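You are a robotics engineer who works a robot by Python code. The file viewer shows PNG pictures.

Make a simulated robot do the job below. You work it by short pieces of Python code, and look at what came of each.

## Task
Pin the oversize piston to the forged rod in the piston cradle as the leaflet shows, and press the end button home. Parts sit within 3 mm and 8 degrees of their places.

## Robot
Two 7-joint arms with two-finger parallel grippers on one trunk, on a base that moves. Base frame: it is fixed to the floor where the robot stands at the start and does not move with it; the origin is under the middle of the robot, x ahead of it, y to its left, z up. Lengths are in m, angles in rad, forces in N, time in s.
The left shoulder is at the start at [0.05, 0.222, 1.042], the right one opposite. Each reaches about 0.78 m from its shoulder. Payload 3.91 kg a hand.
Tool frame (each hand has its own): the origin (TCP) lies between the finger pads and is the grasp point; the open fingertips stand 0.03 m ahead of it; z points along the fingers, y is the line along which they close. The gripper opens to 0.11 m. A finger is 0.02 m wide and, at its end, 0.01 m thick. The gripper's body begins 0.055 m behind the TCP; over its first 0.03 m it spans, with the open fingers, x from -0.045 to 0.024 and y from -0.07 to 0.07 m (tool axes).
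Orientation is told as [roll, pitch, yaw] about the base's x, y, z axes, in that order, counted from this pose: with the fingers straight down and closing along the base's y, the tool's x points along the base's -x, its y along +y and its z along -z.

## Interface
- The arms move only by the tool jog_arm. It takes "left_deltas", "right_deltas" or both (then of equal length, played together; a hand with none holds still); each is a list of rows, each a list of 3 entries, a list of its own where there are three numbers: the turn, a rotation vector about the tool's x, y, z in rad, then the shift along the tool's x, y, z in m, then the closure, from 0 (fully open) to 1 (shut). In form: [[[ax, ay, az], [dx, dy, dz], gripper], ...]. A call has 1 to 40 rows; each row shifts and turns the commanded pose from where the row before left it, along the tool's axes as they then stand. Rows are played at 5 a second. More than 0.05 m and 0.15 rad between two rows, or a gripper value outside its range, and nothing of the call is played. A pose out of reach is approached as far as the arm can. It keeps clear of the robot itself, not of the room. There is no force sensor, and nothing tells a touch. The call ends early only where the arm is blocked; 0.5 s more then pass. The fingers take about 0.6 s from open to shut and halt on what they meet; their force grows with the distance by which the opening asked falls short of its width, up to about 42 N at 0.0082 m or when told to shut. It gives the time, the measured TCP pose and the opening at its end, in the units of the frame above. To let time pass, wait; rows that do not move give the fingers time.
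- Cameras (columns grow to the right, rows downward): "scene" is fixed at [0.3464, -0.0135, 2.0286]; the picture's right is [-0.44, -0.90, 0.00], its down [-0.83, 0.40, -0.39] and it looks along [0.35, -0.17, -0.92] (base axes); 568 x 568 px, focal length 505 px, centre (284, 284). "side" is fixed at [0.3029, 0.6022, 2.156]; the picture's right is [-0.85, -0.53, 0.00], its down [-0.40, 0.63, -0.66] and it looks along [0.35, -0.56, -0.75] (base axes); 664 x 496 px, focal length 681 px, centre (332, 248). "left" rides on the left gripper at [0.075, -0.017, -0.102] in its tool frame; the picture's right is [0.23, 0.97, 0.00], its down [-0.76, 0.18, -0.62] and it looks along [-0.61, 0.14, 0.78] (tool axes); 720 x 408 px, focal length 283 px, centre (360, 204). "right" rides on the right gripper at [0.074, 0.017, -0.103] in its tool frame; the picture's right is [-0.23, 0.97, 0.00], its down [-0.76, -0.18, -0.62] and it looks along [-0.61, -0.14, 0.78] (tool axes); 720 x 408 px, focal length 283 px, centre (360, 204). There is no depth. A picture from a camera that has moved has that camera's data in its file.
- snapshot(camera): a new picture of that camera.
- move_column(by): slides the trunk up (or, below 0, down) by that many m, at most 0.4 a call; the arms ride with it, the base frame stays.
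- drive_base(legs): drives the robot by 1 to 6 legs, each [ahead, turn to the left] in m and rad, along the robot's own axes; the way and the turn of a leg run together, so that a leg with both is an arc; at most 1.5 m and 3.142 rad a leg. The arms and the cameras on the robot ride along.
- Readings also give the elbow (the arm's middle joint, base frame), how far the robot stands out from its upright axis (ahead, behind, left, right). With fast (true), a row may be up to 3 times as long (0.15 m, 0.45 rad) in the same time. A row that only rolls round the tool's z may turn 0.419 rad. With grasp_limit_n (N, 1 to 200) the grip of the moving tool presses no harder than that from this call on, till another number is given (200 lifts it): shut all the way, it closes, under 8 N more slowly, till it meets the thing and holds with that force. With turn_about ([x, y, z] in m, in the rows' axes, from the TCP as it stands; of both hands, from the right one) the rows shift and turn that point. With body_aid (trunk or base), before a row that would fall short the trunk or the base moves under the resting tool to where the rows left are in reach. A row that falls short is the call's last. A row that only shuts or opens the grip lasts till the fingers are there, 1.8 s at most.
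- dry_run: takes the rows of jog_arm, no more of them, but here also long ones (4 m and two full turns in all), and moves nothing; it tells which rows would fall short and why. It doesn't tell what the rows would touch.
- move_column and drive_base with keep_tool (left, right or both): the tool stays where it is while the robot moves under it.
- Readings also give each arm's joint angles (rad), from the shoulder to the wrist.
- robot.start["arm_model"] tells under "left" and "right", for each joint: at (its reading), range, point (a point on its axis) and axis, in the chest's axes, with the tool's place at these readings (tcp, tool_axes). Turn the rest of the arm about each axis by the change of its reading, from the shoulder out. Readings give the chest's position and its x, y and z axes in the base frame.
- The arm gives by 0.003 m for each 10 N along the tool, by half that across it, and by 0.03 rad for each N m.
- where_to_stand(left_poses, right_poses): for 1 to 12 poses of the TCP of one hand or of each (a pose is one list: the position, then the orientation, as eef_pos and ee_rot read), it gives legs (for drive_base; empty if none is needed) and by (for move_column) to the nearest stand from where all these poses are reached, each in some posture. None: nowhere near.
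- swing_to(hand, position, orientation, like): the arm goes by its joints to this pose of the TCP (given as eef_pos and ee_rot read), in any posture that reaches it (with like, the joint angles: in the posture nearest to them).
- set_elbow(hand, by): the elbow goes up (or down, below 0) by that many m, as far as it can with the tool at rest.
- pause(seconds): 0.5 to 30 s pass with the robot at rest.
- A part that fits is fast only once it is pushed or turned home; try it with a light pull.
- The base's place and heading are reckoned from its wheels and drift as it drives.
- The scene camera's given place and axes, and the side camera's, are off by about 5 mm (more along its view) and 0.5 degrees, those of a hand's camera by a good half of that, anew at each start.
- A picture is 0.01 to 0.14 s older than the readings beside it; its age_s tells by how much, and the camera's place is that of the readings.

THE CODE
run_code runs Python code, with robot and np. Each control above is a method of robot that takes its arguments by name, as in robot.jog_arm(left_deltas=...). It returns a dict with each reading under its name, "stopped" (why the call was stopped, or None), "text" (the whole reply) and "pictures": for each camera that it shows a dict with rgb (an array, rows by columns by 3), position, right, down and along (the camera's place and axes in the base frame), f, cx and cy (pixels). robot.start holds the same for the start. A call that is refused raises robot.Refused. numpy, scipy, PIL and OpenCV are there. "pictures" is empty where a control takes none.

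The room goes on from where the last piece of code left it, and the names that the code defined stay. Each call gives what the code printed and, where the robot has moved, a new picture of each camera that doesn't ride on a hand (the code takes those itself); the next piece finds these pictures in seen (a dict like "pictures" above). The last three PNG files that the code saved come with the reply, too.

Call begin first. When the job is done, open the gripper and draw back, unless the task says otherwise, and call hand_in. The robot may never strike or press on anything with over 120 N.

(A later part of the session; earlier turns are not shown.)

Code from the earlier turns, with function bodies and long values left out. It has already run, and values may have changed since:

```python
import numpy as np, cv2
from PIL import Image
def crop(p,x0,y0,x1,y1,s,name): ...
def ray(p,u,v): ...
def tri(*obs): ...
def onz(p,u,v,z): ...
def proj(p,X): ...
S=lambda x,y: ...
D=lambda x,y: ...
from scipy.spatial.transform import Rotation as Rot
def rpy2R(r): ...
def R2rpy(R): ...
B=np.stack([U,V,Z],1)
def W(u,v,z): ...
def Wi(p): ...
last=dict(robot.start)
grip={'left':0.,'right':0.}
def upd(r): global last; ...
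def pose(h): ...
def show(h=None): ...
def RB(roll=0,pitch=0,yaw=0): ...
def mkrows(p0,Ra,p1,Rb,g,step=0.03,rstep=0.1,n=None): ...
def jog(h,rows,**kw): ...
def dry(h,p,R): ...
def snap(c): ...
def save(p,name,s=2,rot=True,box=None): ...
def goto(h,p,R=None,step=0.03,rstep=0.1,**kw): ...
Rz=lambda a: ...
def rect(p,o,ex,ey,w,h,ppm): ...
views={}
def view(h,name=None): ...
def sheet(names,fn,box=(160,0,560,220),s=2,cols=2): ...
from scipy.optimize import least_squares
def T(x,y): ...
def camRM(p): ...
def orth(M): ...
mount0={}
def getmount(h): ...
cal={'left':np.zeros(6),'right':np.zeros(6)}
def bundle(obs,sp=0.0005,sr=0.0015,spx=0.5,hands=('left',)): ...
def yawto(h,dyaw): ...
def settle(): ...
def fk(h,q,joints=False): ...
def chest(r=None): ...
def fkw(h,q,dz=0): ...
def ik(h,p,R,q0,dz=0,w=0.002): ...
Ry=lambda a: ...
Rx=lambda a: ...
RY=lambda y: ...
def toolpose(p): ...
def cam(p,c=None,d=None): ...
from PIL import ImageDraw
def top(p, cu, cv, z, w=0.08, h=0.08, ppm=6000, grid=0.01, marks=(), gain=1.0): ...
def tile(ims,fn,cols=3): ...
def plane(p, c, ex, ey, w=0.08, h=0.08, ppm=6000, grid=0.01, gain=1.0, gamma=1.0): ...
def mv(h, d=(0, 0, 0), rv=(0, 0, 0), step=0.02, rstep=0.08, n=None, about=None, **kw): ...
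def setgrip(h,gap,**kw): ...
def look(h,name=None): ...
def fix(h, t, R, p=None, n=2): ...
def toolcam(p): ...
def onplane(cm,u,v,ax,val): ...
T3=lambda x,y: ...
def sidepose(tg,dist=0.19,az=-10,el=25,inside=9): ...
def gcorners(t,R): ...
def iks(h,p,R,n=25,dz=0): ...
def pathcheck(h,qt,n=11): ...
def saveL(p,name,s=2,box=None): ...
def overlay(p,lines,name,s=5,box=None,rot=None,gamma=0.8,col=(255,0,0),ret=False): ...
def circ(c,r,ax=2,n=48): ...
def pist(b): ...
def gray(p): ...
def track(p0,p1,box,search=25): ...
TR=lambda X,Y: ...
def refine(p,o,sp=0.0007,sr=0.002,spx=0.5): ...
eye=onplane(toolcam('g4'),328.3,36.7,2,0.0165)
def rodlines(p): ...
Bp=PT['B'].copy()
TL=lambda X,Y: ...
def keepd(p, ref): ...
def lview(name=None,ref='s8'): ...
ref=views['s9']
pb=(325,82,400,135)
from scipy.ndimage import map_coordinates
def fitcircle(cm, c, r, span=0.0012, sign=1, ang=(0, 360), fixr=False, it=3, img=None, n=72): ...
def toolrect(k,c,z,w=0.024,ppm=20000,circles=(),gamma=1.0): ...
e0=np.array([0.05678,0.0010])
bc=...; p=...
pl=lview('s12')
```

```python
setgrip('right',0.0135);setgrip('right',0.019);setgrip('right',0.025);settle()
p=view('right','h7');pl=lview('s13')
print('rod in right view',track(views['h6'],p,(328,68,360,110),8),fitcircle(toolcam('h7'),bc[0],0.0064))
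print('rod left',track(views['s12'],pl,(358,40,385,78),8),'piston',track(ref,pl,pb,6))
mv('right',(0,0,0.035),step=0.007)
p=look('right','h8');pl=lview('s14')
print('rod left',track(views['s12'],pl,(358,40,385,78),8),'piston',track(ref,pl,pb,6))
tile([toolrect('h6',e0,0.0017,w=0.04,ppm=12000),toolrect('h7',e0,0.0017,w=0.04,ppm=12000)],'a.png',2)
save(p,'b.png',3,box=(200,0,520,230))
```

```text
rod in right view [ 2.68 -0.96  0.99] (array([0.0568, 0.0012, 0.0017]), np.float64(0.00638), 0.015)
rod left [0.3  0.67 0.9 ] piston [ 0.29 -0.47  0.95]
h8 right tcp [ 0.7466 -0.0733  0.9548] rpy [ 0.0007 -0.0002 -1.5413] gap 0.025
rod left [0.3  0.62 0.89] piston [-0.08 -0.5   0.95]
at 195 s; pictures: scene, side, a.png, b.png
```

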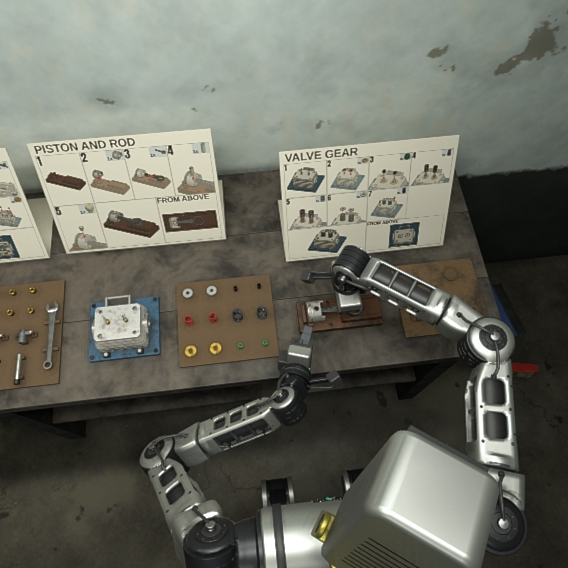

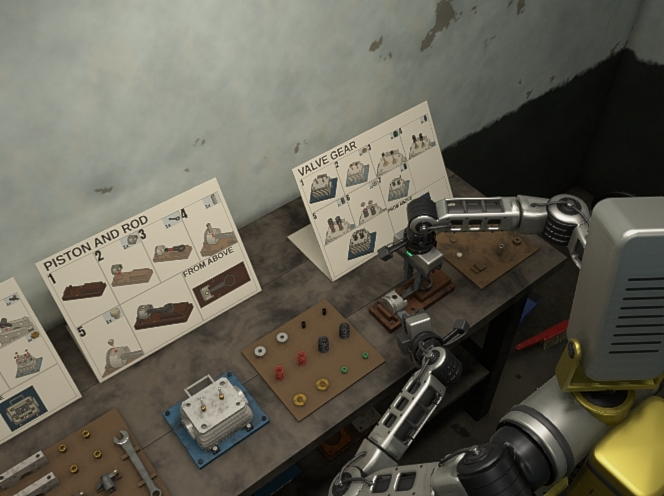

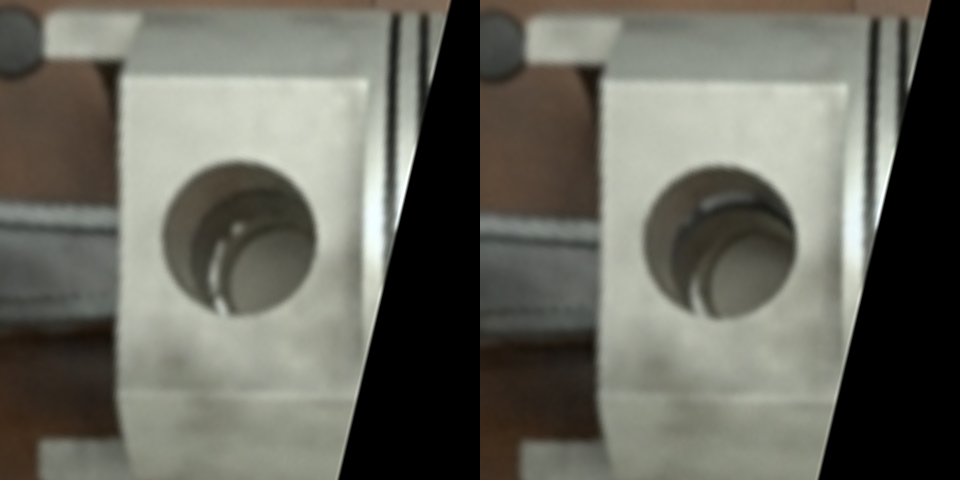

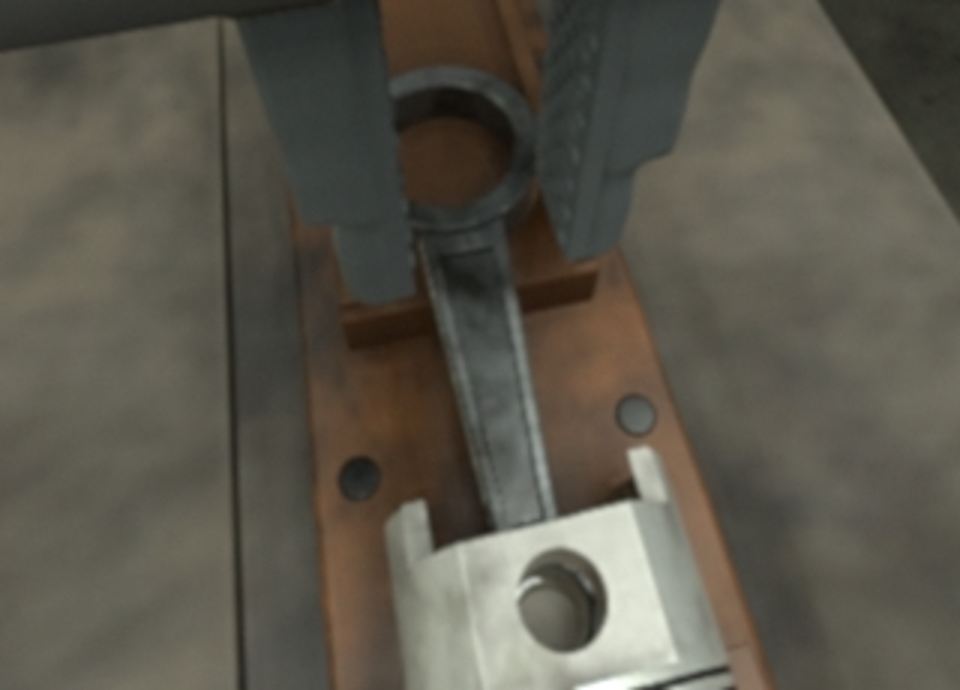

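```python
def overbore(hh=0.145,tilt=0.17,yaw=270,target=None):
    R=B.T@RY(yaw)@Ry(tilt);C=(Bp if target is None else np.array(target))+[0,0,hh];t=C-R@(mount0['right'][0]+cal['right'][:3]);return t,B@R
t,R=overbore();print(t,t+(B.T@R)[:,2]*0.03)
goto('right',W(*t),R,step=0.01);p=look('right','v1');print(cam(p)['position'])
def borecheck(k,fn='a.png'):
    cm=cam(k);bc=fitcircle(cm,Bp,0.0064,span=0.0025);bc=fitcircle(cm,bc[0],0.0064);print('bore',bc,'cam offset',cm['position']-bc[0])
    c=bc[0];ims=[top(k,c[0],c[1],z,w=0.022,h=0.022,ppm=22000,grid=0,marks=[(c[0],c[1],0.0064)],gain=g) for z,g in [(Bp[2],1),(0.9015,1.5),(0.888,1.5)]]
    tile(ims,fn);return c
borecheck('v1');save(p,'b.png',3,box=(200,0,520,230))
```

```text
[ 0.7301 -0.0698  0.9467] [ 0.7301 -0.0648  0.9171]
v1 right tcp [ 0.7295 -0.0712  0.9465] rpy [ 0.0022  0.1733 -1.568 ] gap 0.025
[ 0.7458 -0.0183  1.0614]
bore (array([ 0.7459, -0.0167,  0.9163]), np.float64(0.00641), 0.056) cam offset [-0.0001 -0.0016  0.145 ]
at 196 s; pictures: scene, side, a.png, b.png
```

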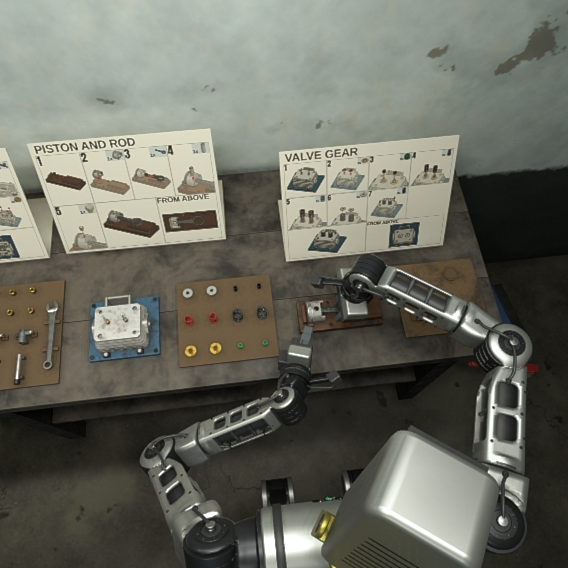

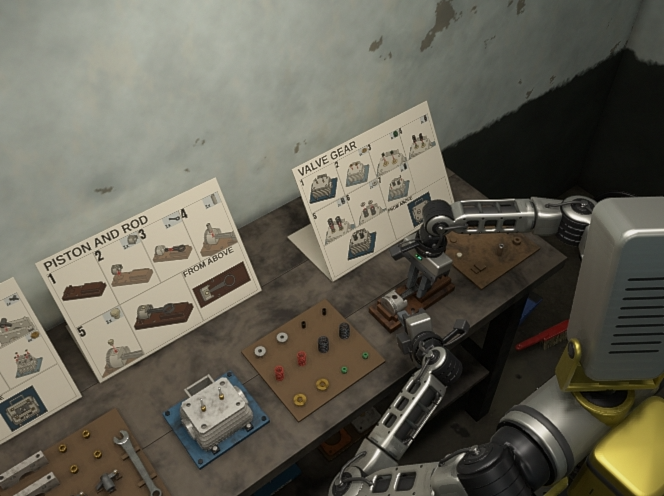

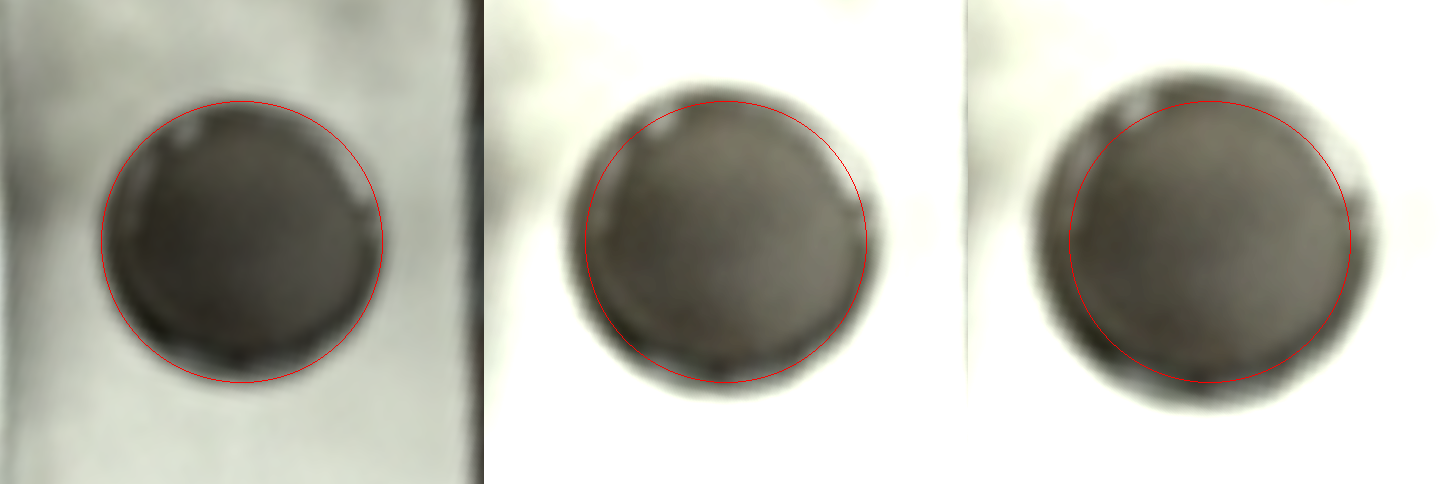

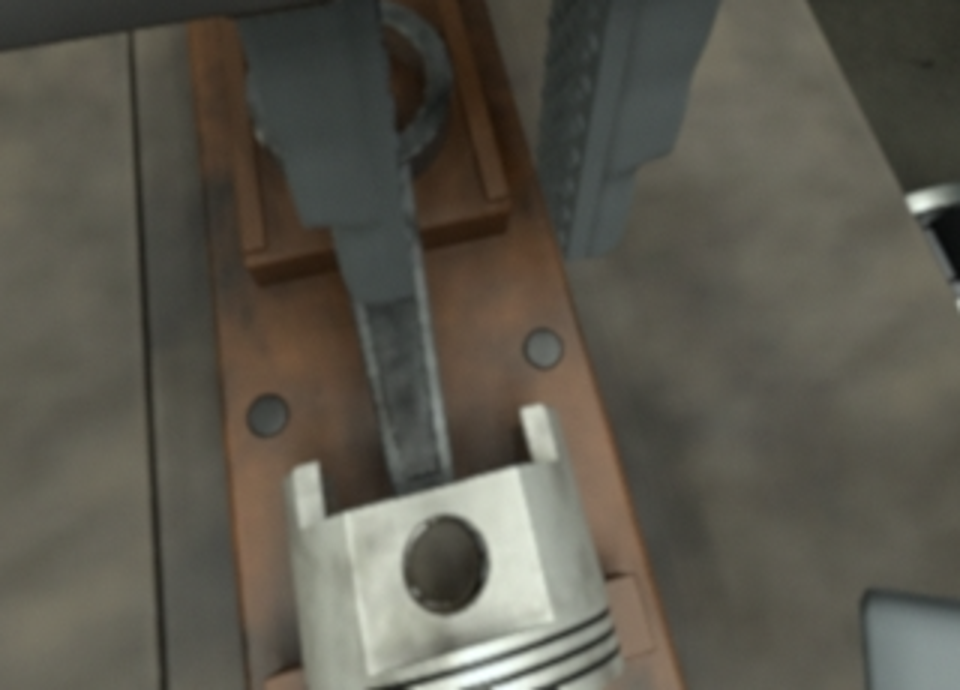

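```python
setgrip('right',0.08);mv('right',(0,0.0015,0),n=1);p=look('right','v2')
def rodaxis(k,zt=0.8995,show=None):
    cm=cam(k);g=gray(cm);bc=fitcircle(cm,Bp,0.0064,span=0.0025);bc=fitcircle(cm,bc[0],0.0064)[0]
    vs=np.arange(-0.036,-0.075,-0.002);out=[]
    us=bc[0]+np.arange(-0.012,0.012,0.00005)
    for v in vs:
        X=np.stack([np.tile(us,(9,1)),v+np.linspace(-0.001,0.001,9)[:,None]+0*us,np.full((9,len(us)),zt)],-1);uv=proj(cm,X)-0.5
        rgb=cm['rgb'].astype(float);I=map_coordinates(rgb[...,2],[uv[...,1],uv[...,0]],order=3).mean(0);G=np.gradient(I)
        hw=0.005+(bc[1]-v-0.01)*0.058
        def edge(c,sg):
            m=np.abs(us-c)<0.0018;gg=sg*G*m;gg=np.clip(gg-0.5*gg.max(),0,None);return (gg*us).sum()/gg.sum()
        a=edge(bc[0]+0.0007-hw,1);b=edge(bc[0]+0.0007+hw,-1);out.append((v,(a+b)/2,b-a))
    out=np.array(out);f=np.polyfit(out[:,0],out[:,1],1);w=np.polyfit(out[:,0],out[:,2],1)
    print('bore',bc,'axis at bore',np.polyval(f,bc[1])-bc[0],'slope',-f[0],'rms',np.std(out[:,1]-np.polyval(f,out[:,0])),'width',np.polyval(w,[-0.036,-0.075]),'cam',cm['position']-bc)
    return bc,f
bc,f=rodaxis('v2')
be2=fitcircle(cam('v2'),[np.polyval(f,bc[1]-0.093),bc[1]-0.093,0.902],0.0165,span=0.002);print(be2)
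top('v2',0.747,-0.06,0.8995,w=0.16,h=0.07,ppm=8000,gain=1.2,marks=[(bc[0],bc[1],0.0064),(bc[0]+0.0007,bc[1]-0.093,0.0165)]).save('b.png')
borecheck('v2')
```

```text
v2 right tcp [ 0.7299 -0.0689  0.9463] rpy [ 0.0014  0.1734 -1.5688] gap 0.0797
bore [ 0.7461 -0.0161  0.9163] axis at bore 0.0010711185950951219 slope 0.005210393270816353 rms 3.164609193489553e-05 width [0.0106 0.016 ] cam [0.0001 0.     0.1449]
(array([ 0.748 , -0.1077,  0.902 ]), np.float64(0.01644), 0.09)
bore (array([ 0.7461, -0.0161,  0.9163]), np.float64(0.00636), 0.06) cam offset [0.0001 0.     0.1449]
at 198 s; pictures: scene, side, b.png, a.png
```

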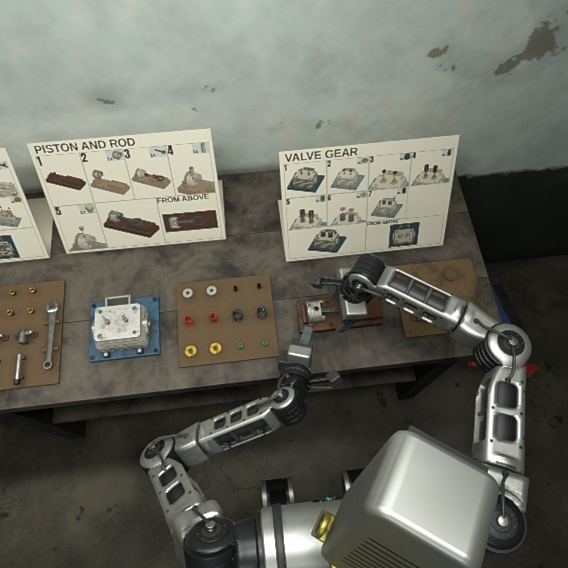

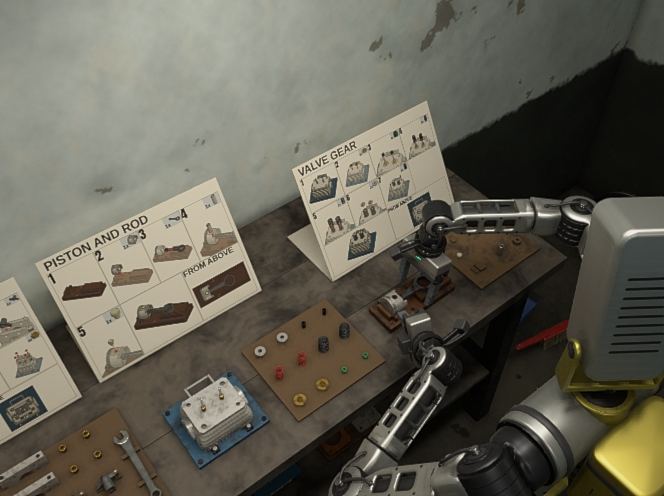

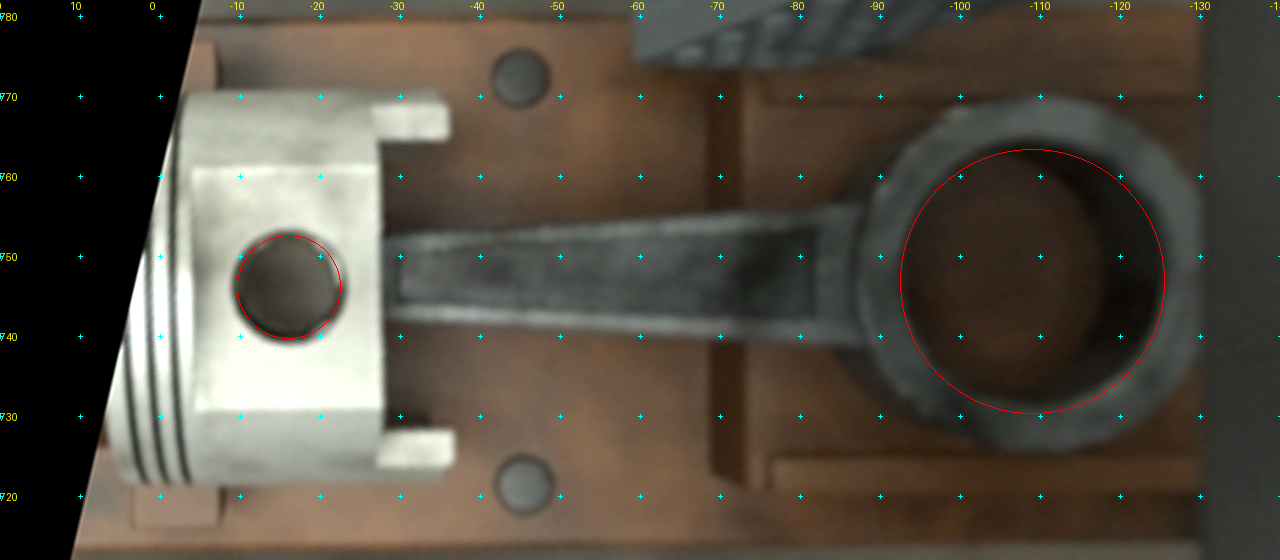

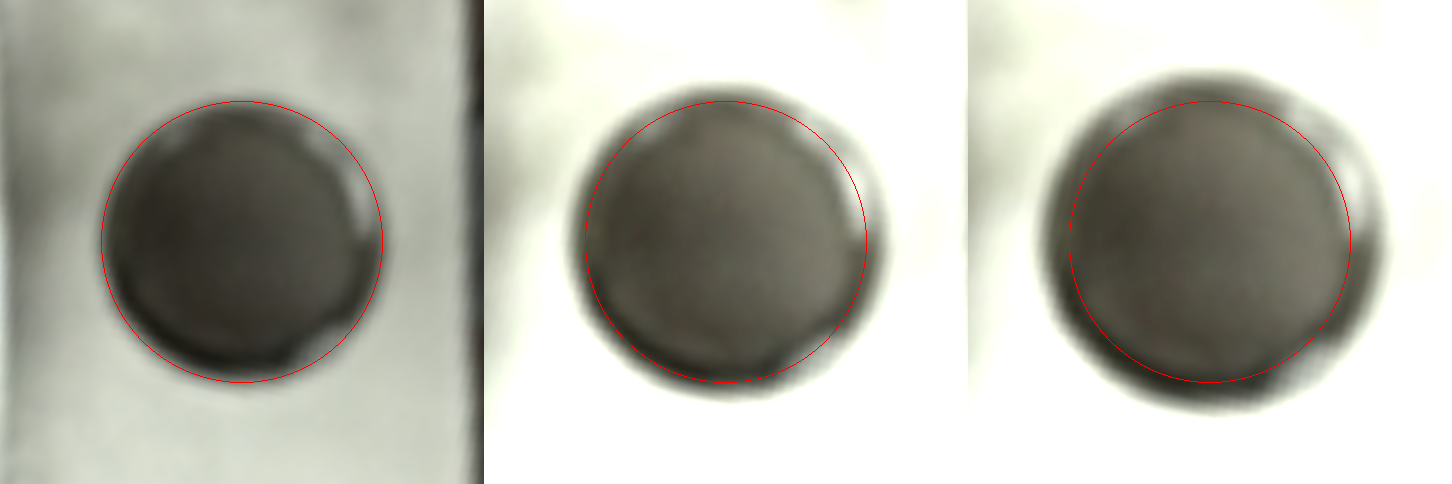

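```python
setgrip('right',0.030)
goto('right',W(0.7476,-0.062,0.95),RY(270),step=0.01)
goto('right',W(0.7476,-0.062,0.921),RY(270),step=0.008)
p=look('right','k0')
def nearoff(k,zt=0.8995):
    cm=cam(k);bc=fitcircle(cm,Bp,0.0064,span=0.0025);bc=fitcircle(cm,bc[0],0.0064)[0]
    us=bc[0]+np.arange(-0.012,0.012,0.00005);vs=bc[1]-np.linspace(0.018,0.027,19)
    hw=0.0053+(bc[1]-vs-0.02)*0.069
    res=[]
    for sg in (1,-1):
        X=np.stack([us[None,:]-sg*hw[:,None],vs[:,None]+0*us,np.full((len(vs),len(us)),zt)],-1);uv=proj(cm,X)-0.5
        I=map_coordinates(cm['rgb'][...,2].astype(float),[uv[...,1],uv[...,0]],order=3).mean(0);G=sg*np.gradient(I)*(np.abs(us-bc[0]-0.0005)<0.0018)
        G=np.clip(G-0.5*G.max(),0,None);res.append((G*us).sum()/G.sum()-bc[0])
    return np.array(res)*1000,cm['tp']-bc
print(nearoff('v2'),nearoff('k0'))
top('k0',0.747,-0.04,0.8995,w=0.08,h=0.06,ppm=12000,gain=1.2).save('b.png')
```

```text
k0 right tcp [ 0.7473 -0.0633  0.9223] rpy [-0.0048  0.0006 -1.5685] gap 0.0302
(array([1.0894, 1.2925]), array([-0.0162, -0.0528,  0.03  ])) (array([1.2479, 1.3837]), array([ 0.0007, -0.0465,  0.0059]))
at 202 s; pictures: scene, side, b.png
```

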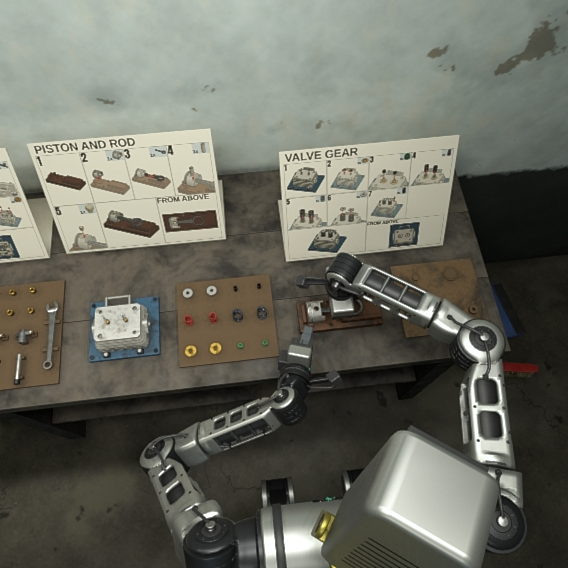

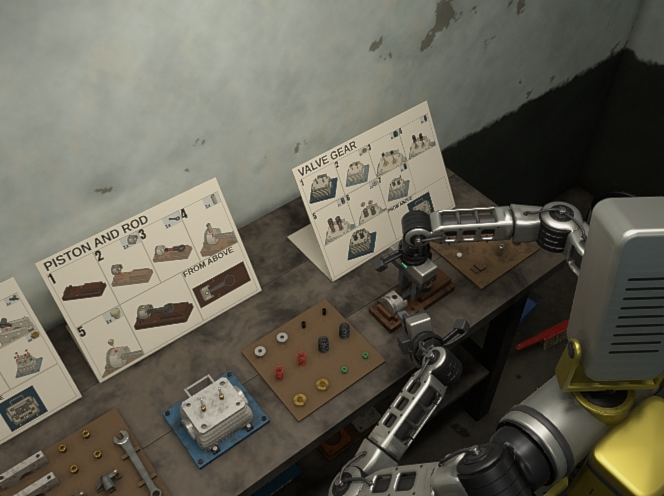

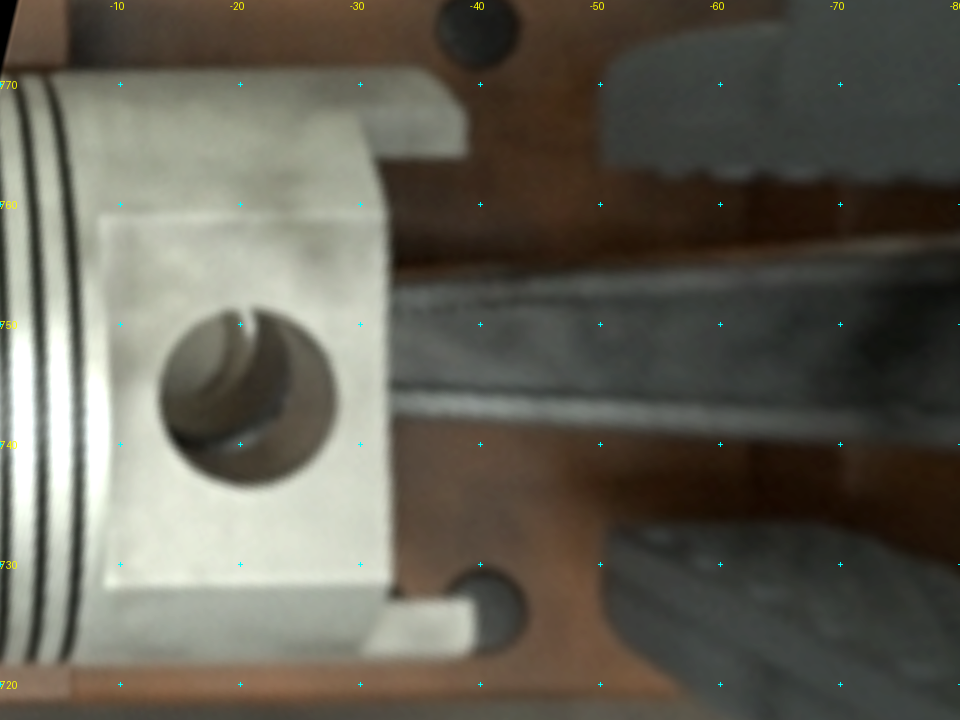

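```python
mv('right',(-0.003,0,0),n=2);settle();p=view('right','k1');base=nearoff('k1');print(base)
gap=0.025
for i in range(14):
    setgrip('right',gap);settle();p=view('right','k2');o=nearoff('k2');dd=(o[0]-base[0]).mean();print(round(gap,4),last['right_finger_gap'],o,round(dd,2))
    if dd<-0.65: break
    gap-=0.0005 if dd>-0.15 else 0.0003
top('k2',0.747,-0.04,0.8995,w=0.08,h=0.06,ppm=12000,gain=1.2).save('b.png')
```

```text
(array([1.2479, 1.2371]), array([-0.0022, -0.0461,  0.0069]))
0.025 0.0251 (array([1.2399, 1.2214]), array([-0.0022, -0.0462,  0.0065])) -0.01
0.0245 0.0251 (array([1.2419, 0.9822]), array([-0.0022, -0.0462,  0.0065])) -0.13
0.024 0.0244 (array([1.2538, 1.2041]), array([-0.0022, -0.0462,  0.0065])) -0.01
0.0235 0.0244 (array([1.2582, 1.0124]), array([-0.0022, -0.0462,  0.0065])) -0.11
0.023 0.0227 (array([0.9783, 1.1582]), array([-0.0022, -0.0462,  0.0065])) -0.17
0.0227 0.0227 (array([0.9713, 1.1612]), array([-0.0022, -0.0462,  0.0065])) -0.18
0.0224 0.0227 (array([0.965, 1.115]), array([-0.0022, -0.0462,  0.0065])) -0.2
0.0221 0.0227 (array([0.9597, 1.1605]), array([-0.0022, -0.0462,  0.0065])) -0.18
0.0218 0.0218 (array([0.4454, 0.7257]), array([-0.0021, -0.0462,  0.0066])) -0.66
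at 212 s; pictures: scene, side, b.png
```

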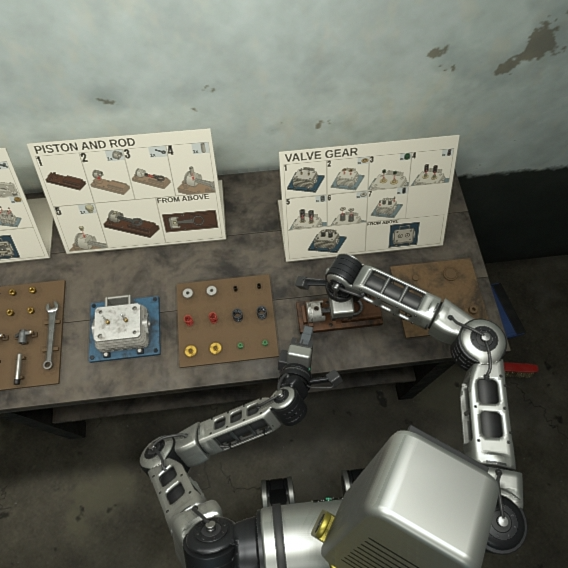

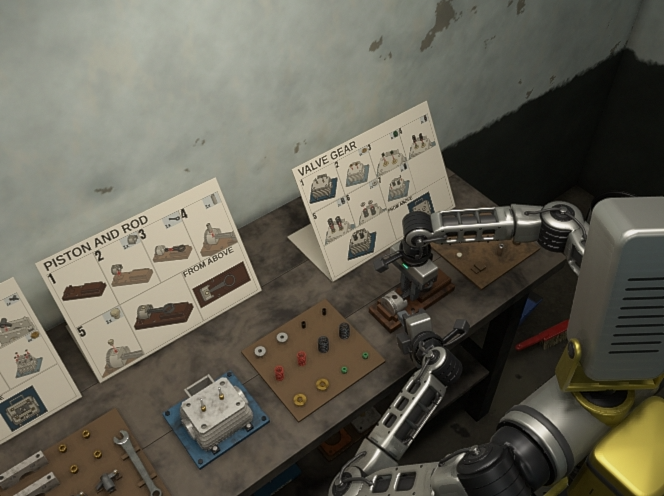

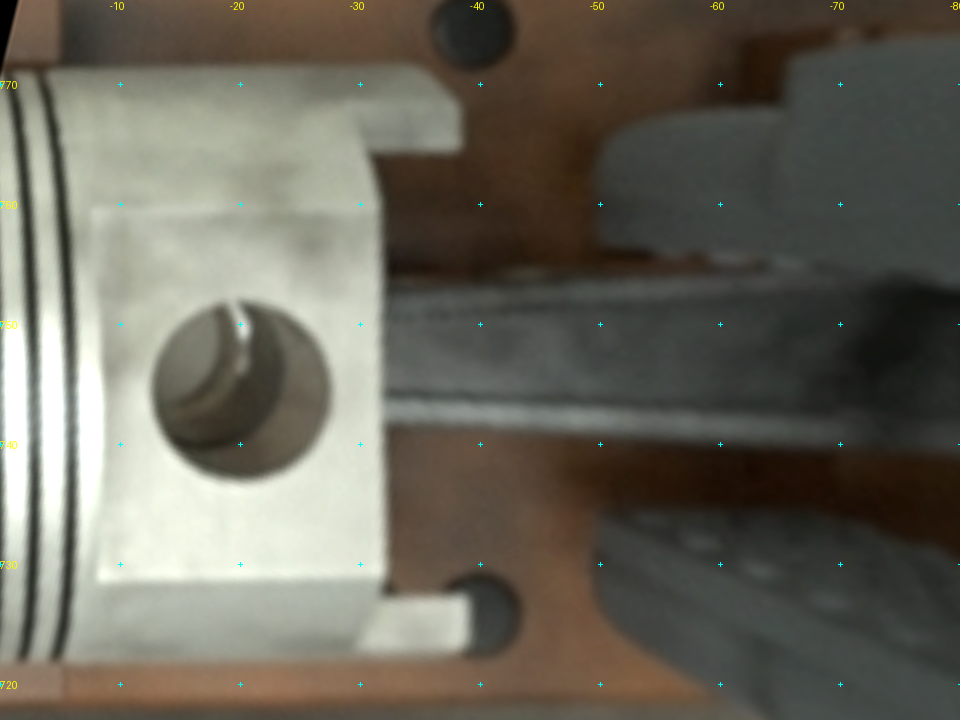

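```python
setgrip('right',0.034);mv('right',(0,0,0.028),step=0.007);setgrip('right',0.08)
t,R=overbore();goto('right',W(*t),R,step=0.01);p=look('right','v3')
bc,f=rodaxis('v3')
print(fitcircle(cam('v3'),[np.polyval(f,bc[1]-0.093),bc[1]-0.093,0.902],0.0165,span=0.002))
borecheck('v3')
top('v3',0.747,-0.06,0.8995,w=0.16,h=0.07,ppm=8000,gain=1.2).save('b.png')
```

```text
v3 right tcp [ 0.7278 -0.0699  0.947 ] rpy [ 0.0059  0.162  -1.5697] gap 0.0797
bore [ 0.7458 -0.0169  0.9163] axis at bore 0.00014498228109793843 slope 0.009313327348044348 rms 3.4160205512606395e-05 width [0.0106 0.0158] cam [-0.0021  0.0011  0.145 ]
(array([ 0.7471, -0.108 ,  0.902 ]), np.float64(0.01634), 0.129)
bore (array([ 0.7458, -0.0169,  0.9163]), np.float64(0.00639), 0.027) cam offset [-0.0021  0.0011  0.145 ]
at 216 s; pictures: scene, side, a.png, b.png
```

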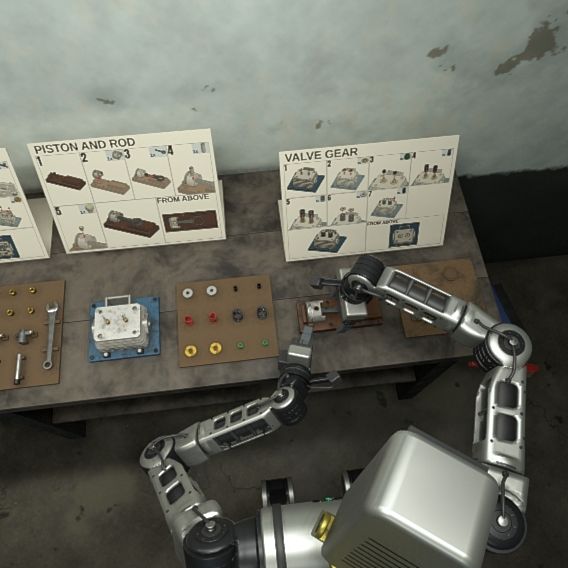

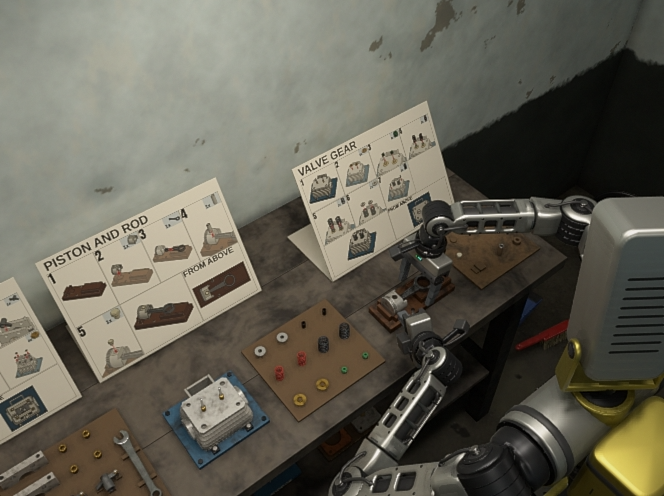

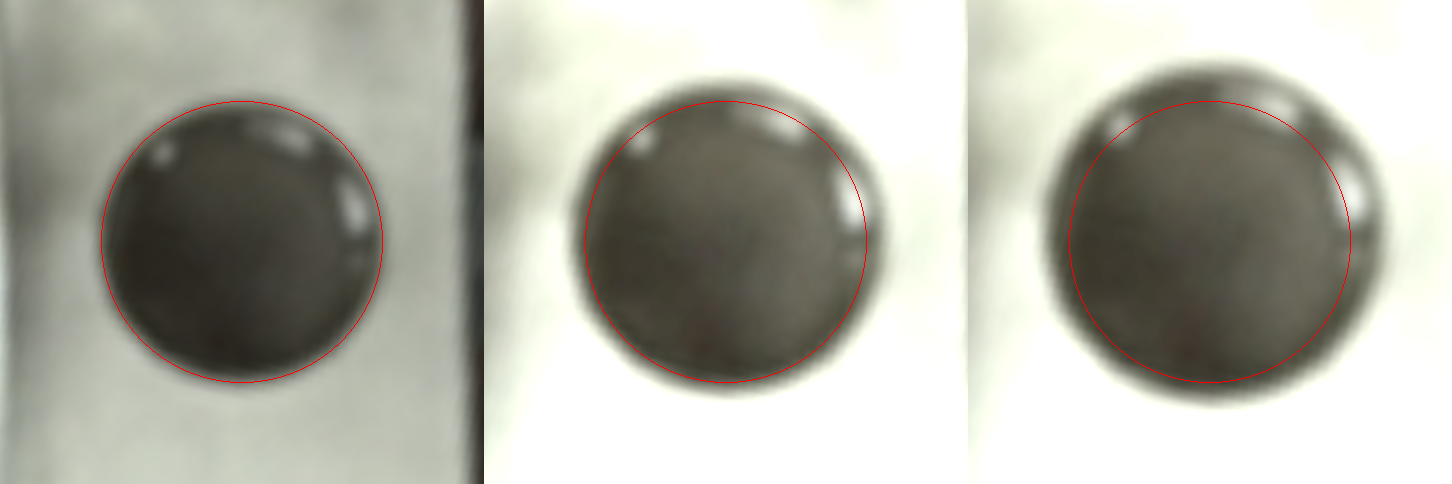

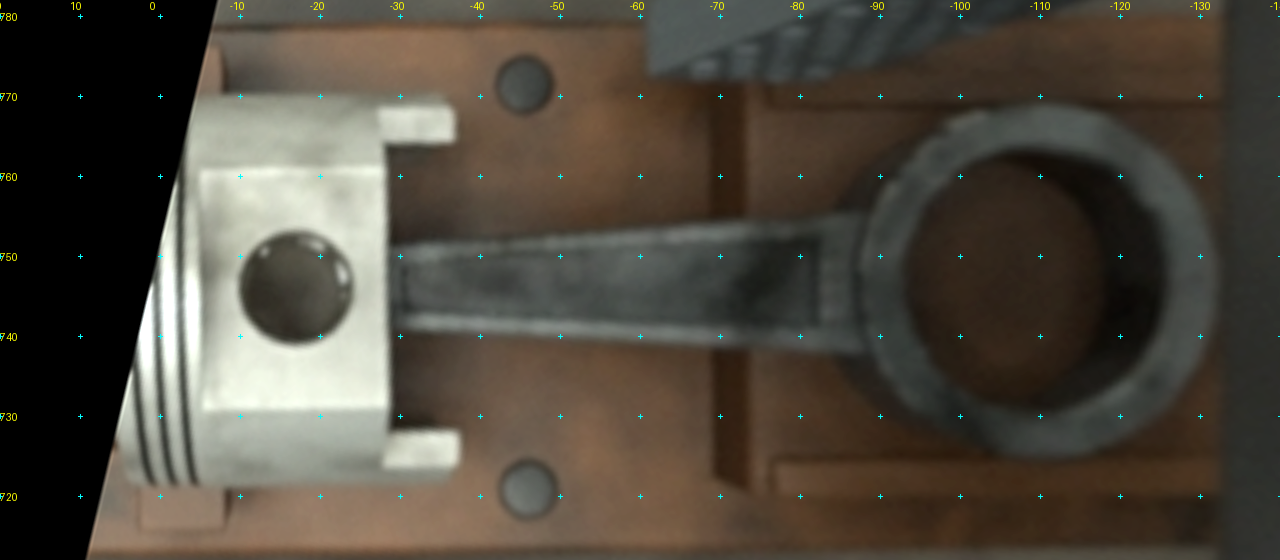

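```python
goto('right',W(0.73,-0.09,0.985),RY(270),step=0.02)
setgrip('right',0.032)
goto('right',W(0.7208,-0.3462,0.975),RY(270),step=0.03)
goto('right',W(0.7208,-0.3462,0.935),RY(270),step=0.01)
p=look('right','i1')
top('i1',0.7208,-0.3462,0.891,w=0.05,h=0.05,ppm=16000,grid=0.005,marks=[(0.7208,-0.3462,0.0062)]).save('b.png')
save(p,'a.png',3,box=(200,0,520,230))
```

```text
i1 right tcp [ 0.7213 -0.3467  0.9337] rpy [-0.0054  0.0044 -1.5682] gap 0.0316
at 223 s; pictures: scene, side, b.png, a.png
```

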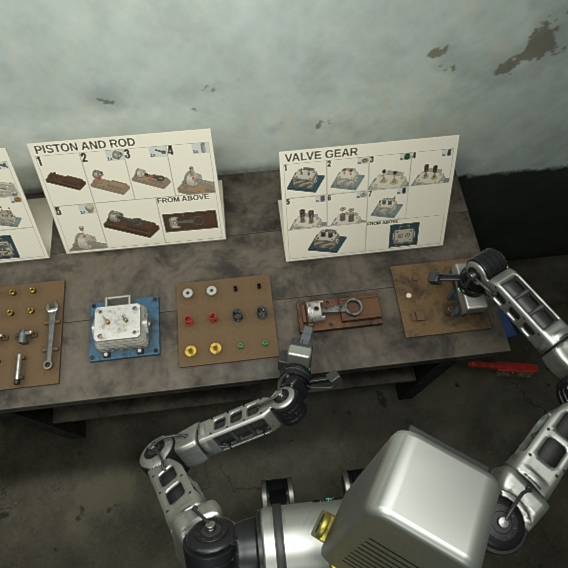

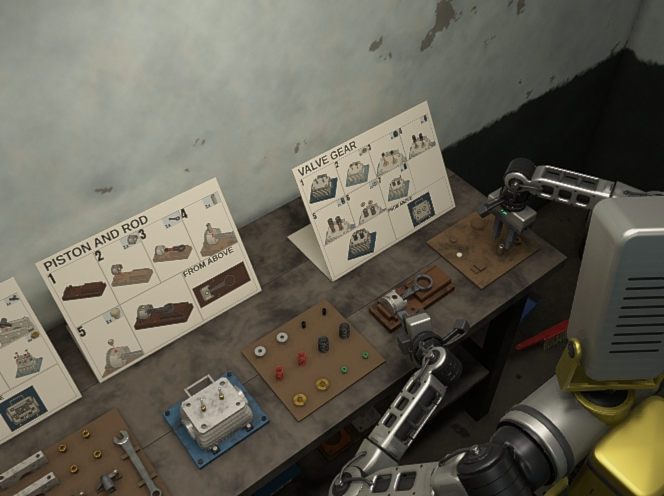

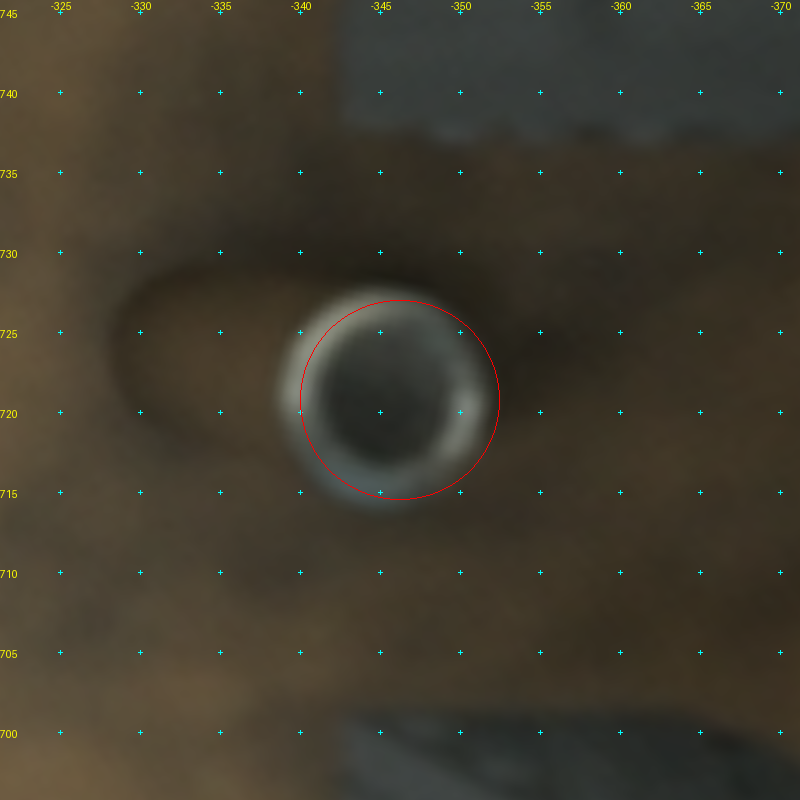

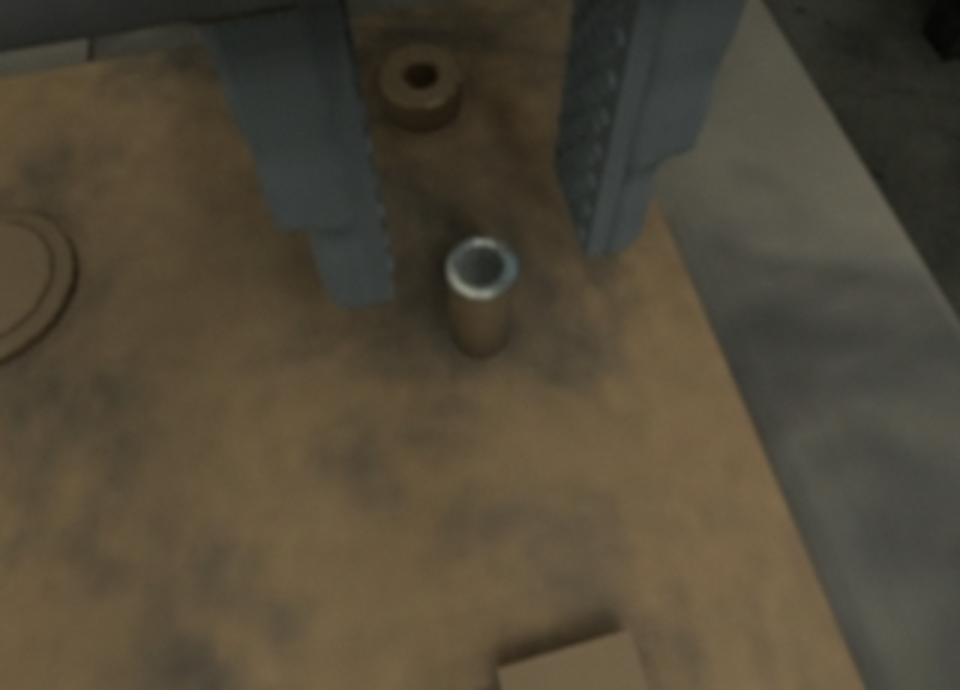

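```python
tp,Rt=toolpose(p)
mv('right',(-0.0002,0.0005,-0.0217),0.7*Rot.from_matrix((B.T@RY(270))@Rt.T).as_rotvec(),step=0.005)
setgrip('right',0.021)
p=look('right','i2')
tp,Rt=toolpose(p)
tile([toolrect('i2',(0,0),tp[2]-0.891,w=0.04,ppm=16000,circles=[(0,0,0.0062)])],'a.png',1)
```

```text
i2 right tcp [ 0.721  -0.3467  0.9128] rpy [ 0.0006 -0.0023 -1.5726] gap 0.0207
at 225 s; pictures: scene, side, a.png
```

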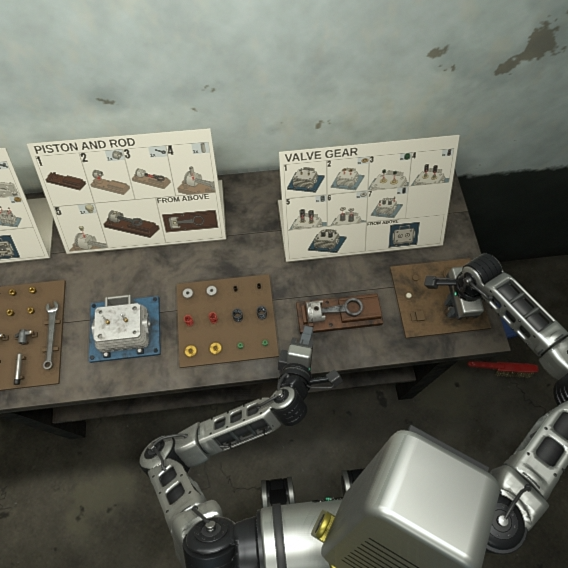

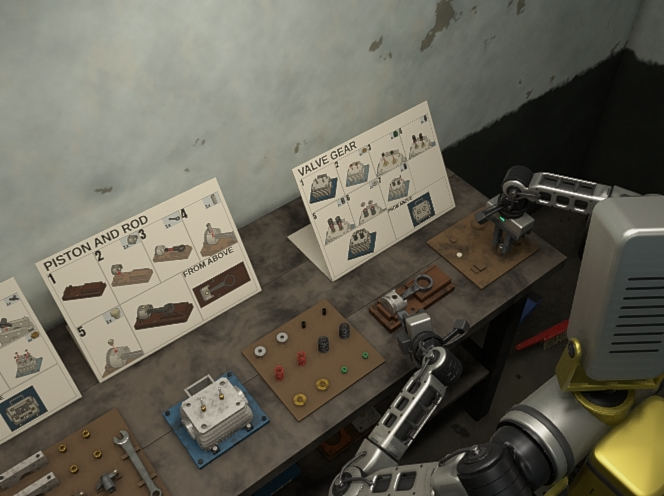

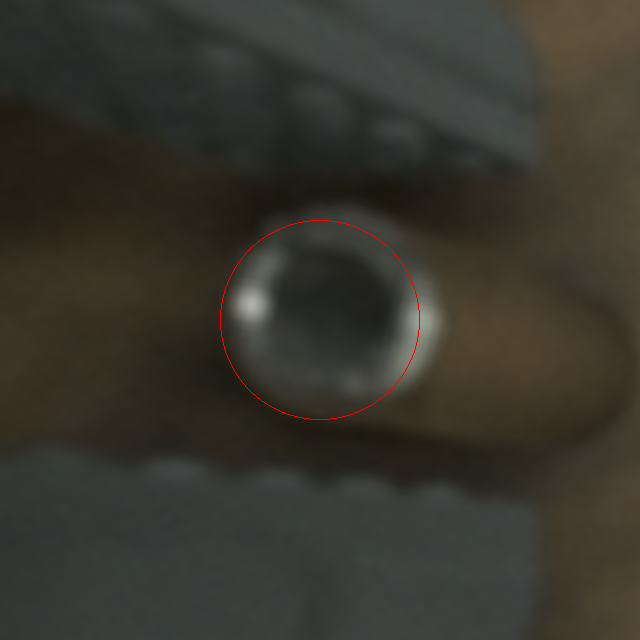

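```python
setgrip('right',0.016)
setgrip('right',0.0,grasp_limit_n=15)
p=look('right','i3');Rpin=B@toolpose(p)[1]
mv('right',(0,0,0.015),step=0.004);p=look('right','i4')
tile([toolrect(k,(0.004,0),0.0215,w=0.036,ppm=14000,circles=[(0.001,0,0.0062)],gamma=0.7) for k in ['i2','i3','i4']],'a.png',3)
```

```text
i3 right tcp [ 0.721  -0.3467  0.9129] rpy [ 0.0007 -0.0023 -1.5726] gap 0.0123
i4 right tcp [ 0.7208 -0.3471  0.927 ] rpy [-0.0006 -0.0019 -1.5716] gap 0.0123
at 229 s; pictures: scene, side, a.png
```

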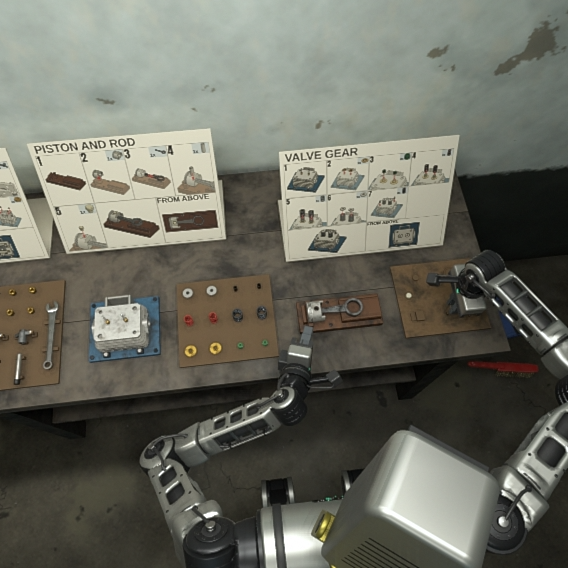

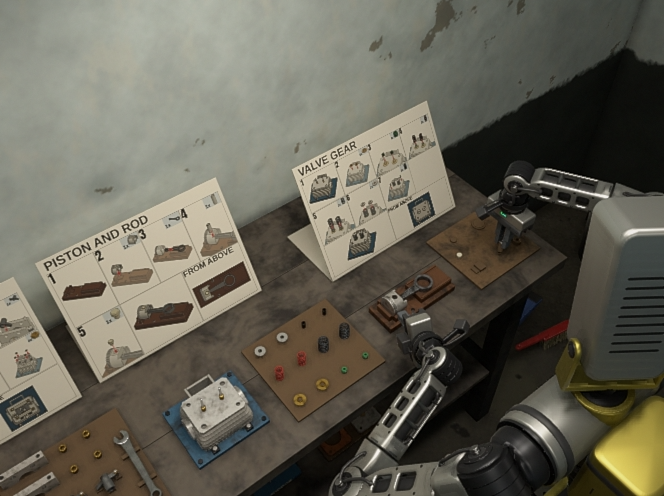

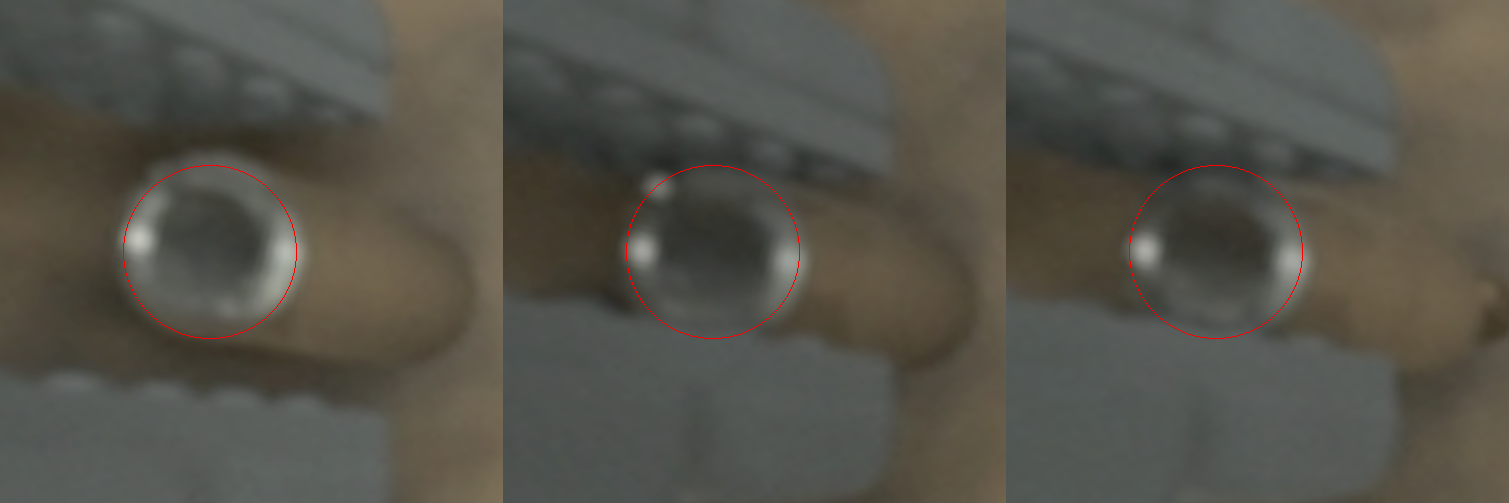

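```python
goto('right',W(0.7208,-0.347,1.0),Rpin,step=0.02)
goto('right',W(0.7467,-0.0177,1.0),Rpin,step=0.025)
goto('right',W(0.7467,-0.0177,0.977),Rpin,step=0.008)
p=look('right','j1');pl=lview('s15')
plane(pl,(0.7467,-0.0167,0.93),(0,-1,0),(0,0,-1),w=0.05,h=0.05,ppm=18000,grid=0.005,gamma=0.8).save('a.png')
save(p,'b.png',8,box=(305,90,425,190))
print(track(ref,pl,pb,6))
```

```text
j1 right tcp [ 0.7454 -0.0187  0.9764] rpy [-0.0006 -0.0025 -1.5722] gap 0.0123
[ 0.35 -0.02  0.91]
at 235 s; pictures: scene, side, a.png, b.png
```

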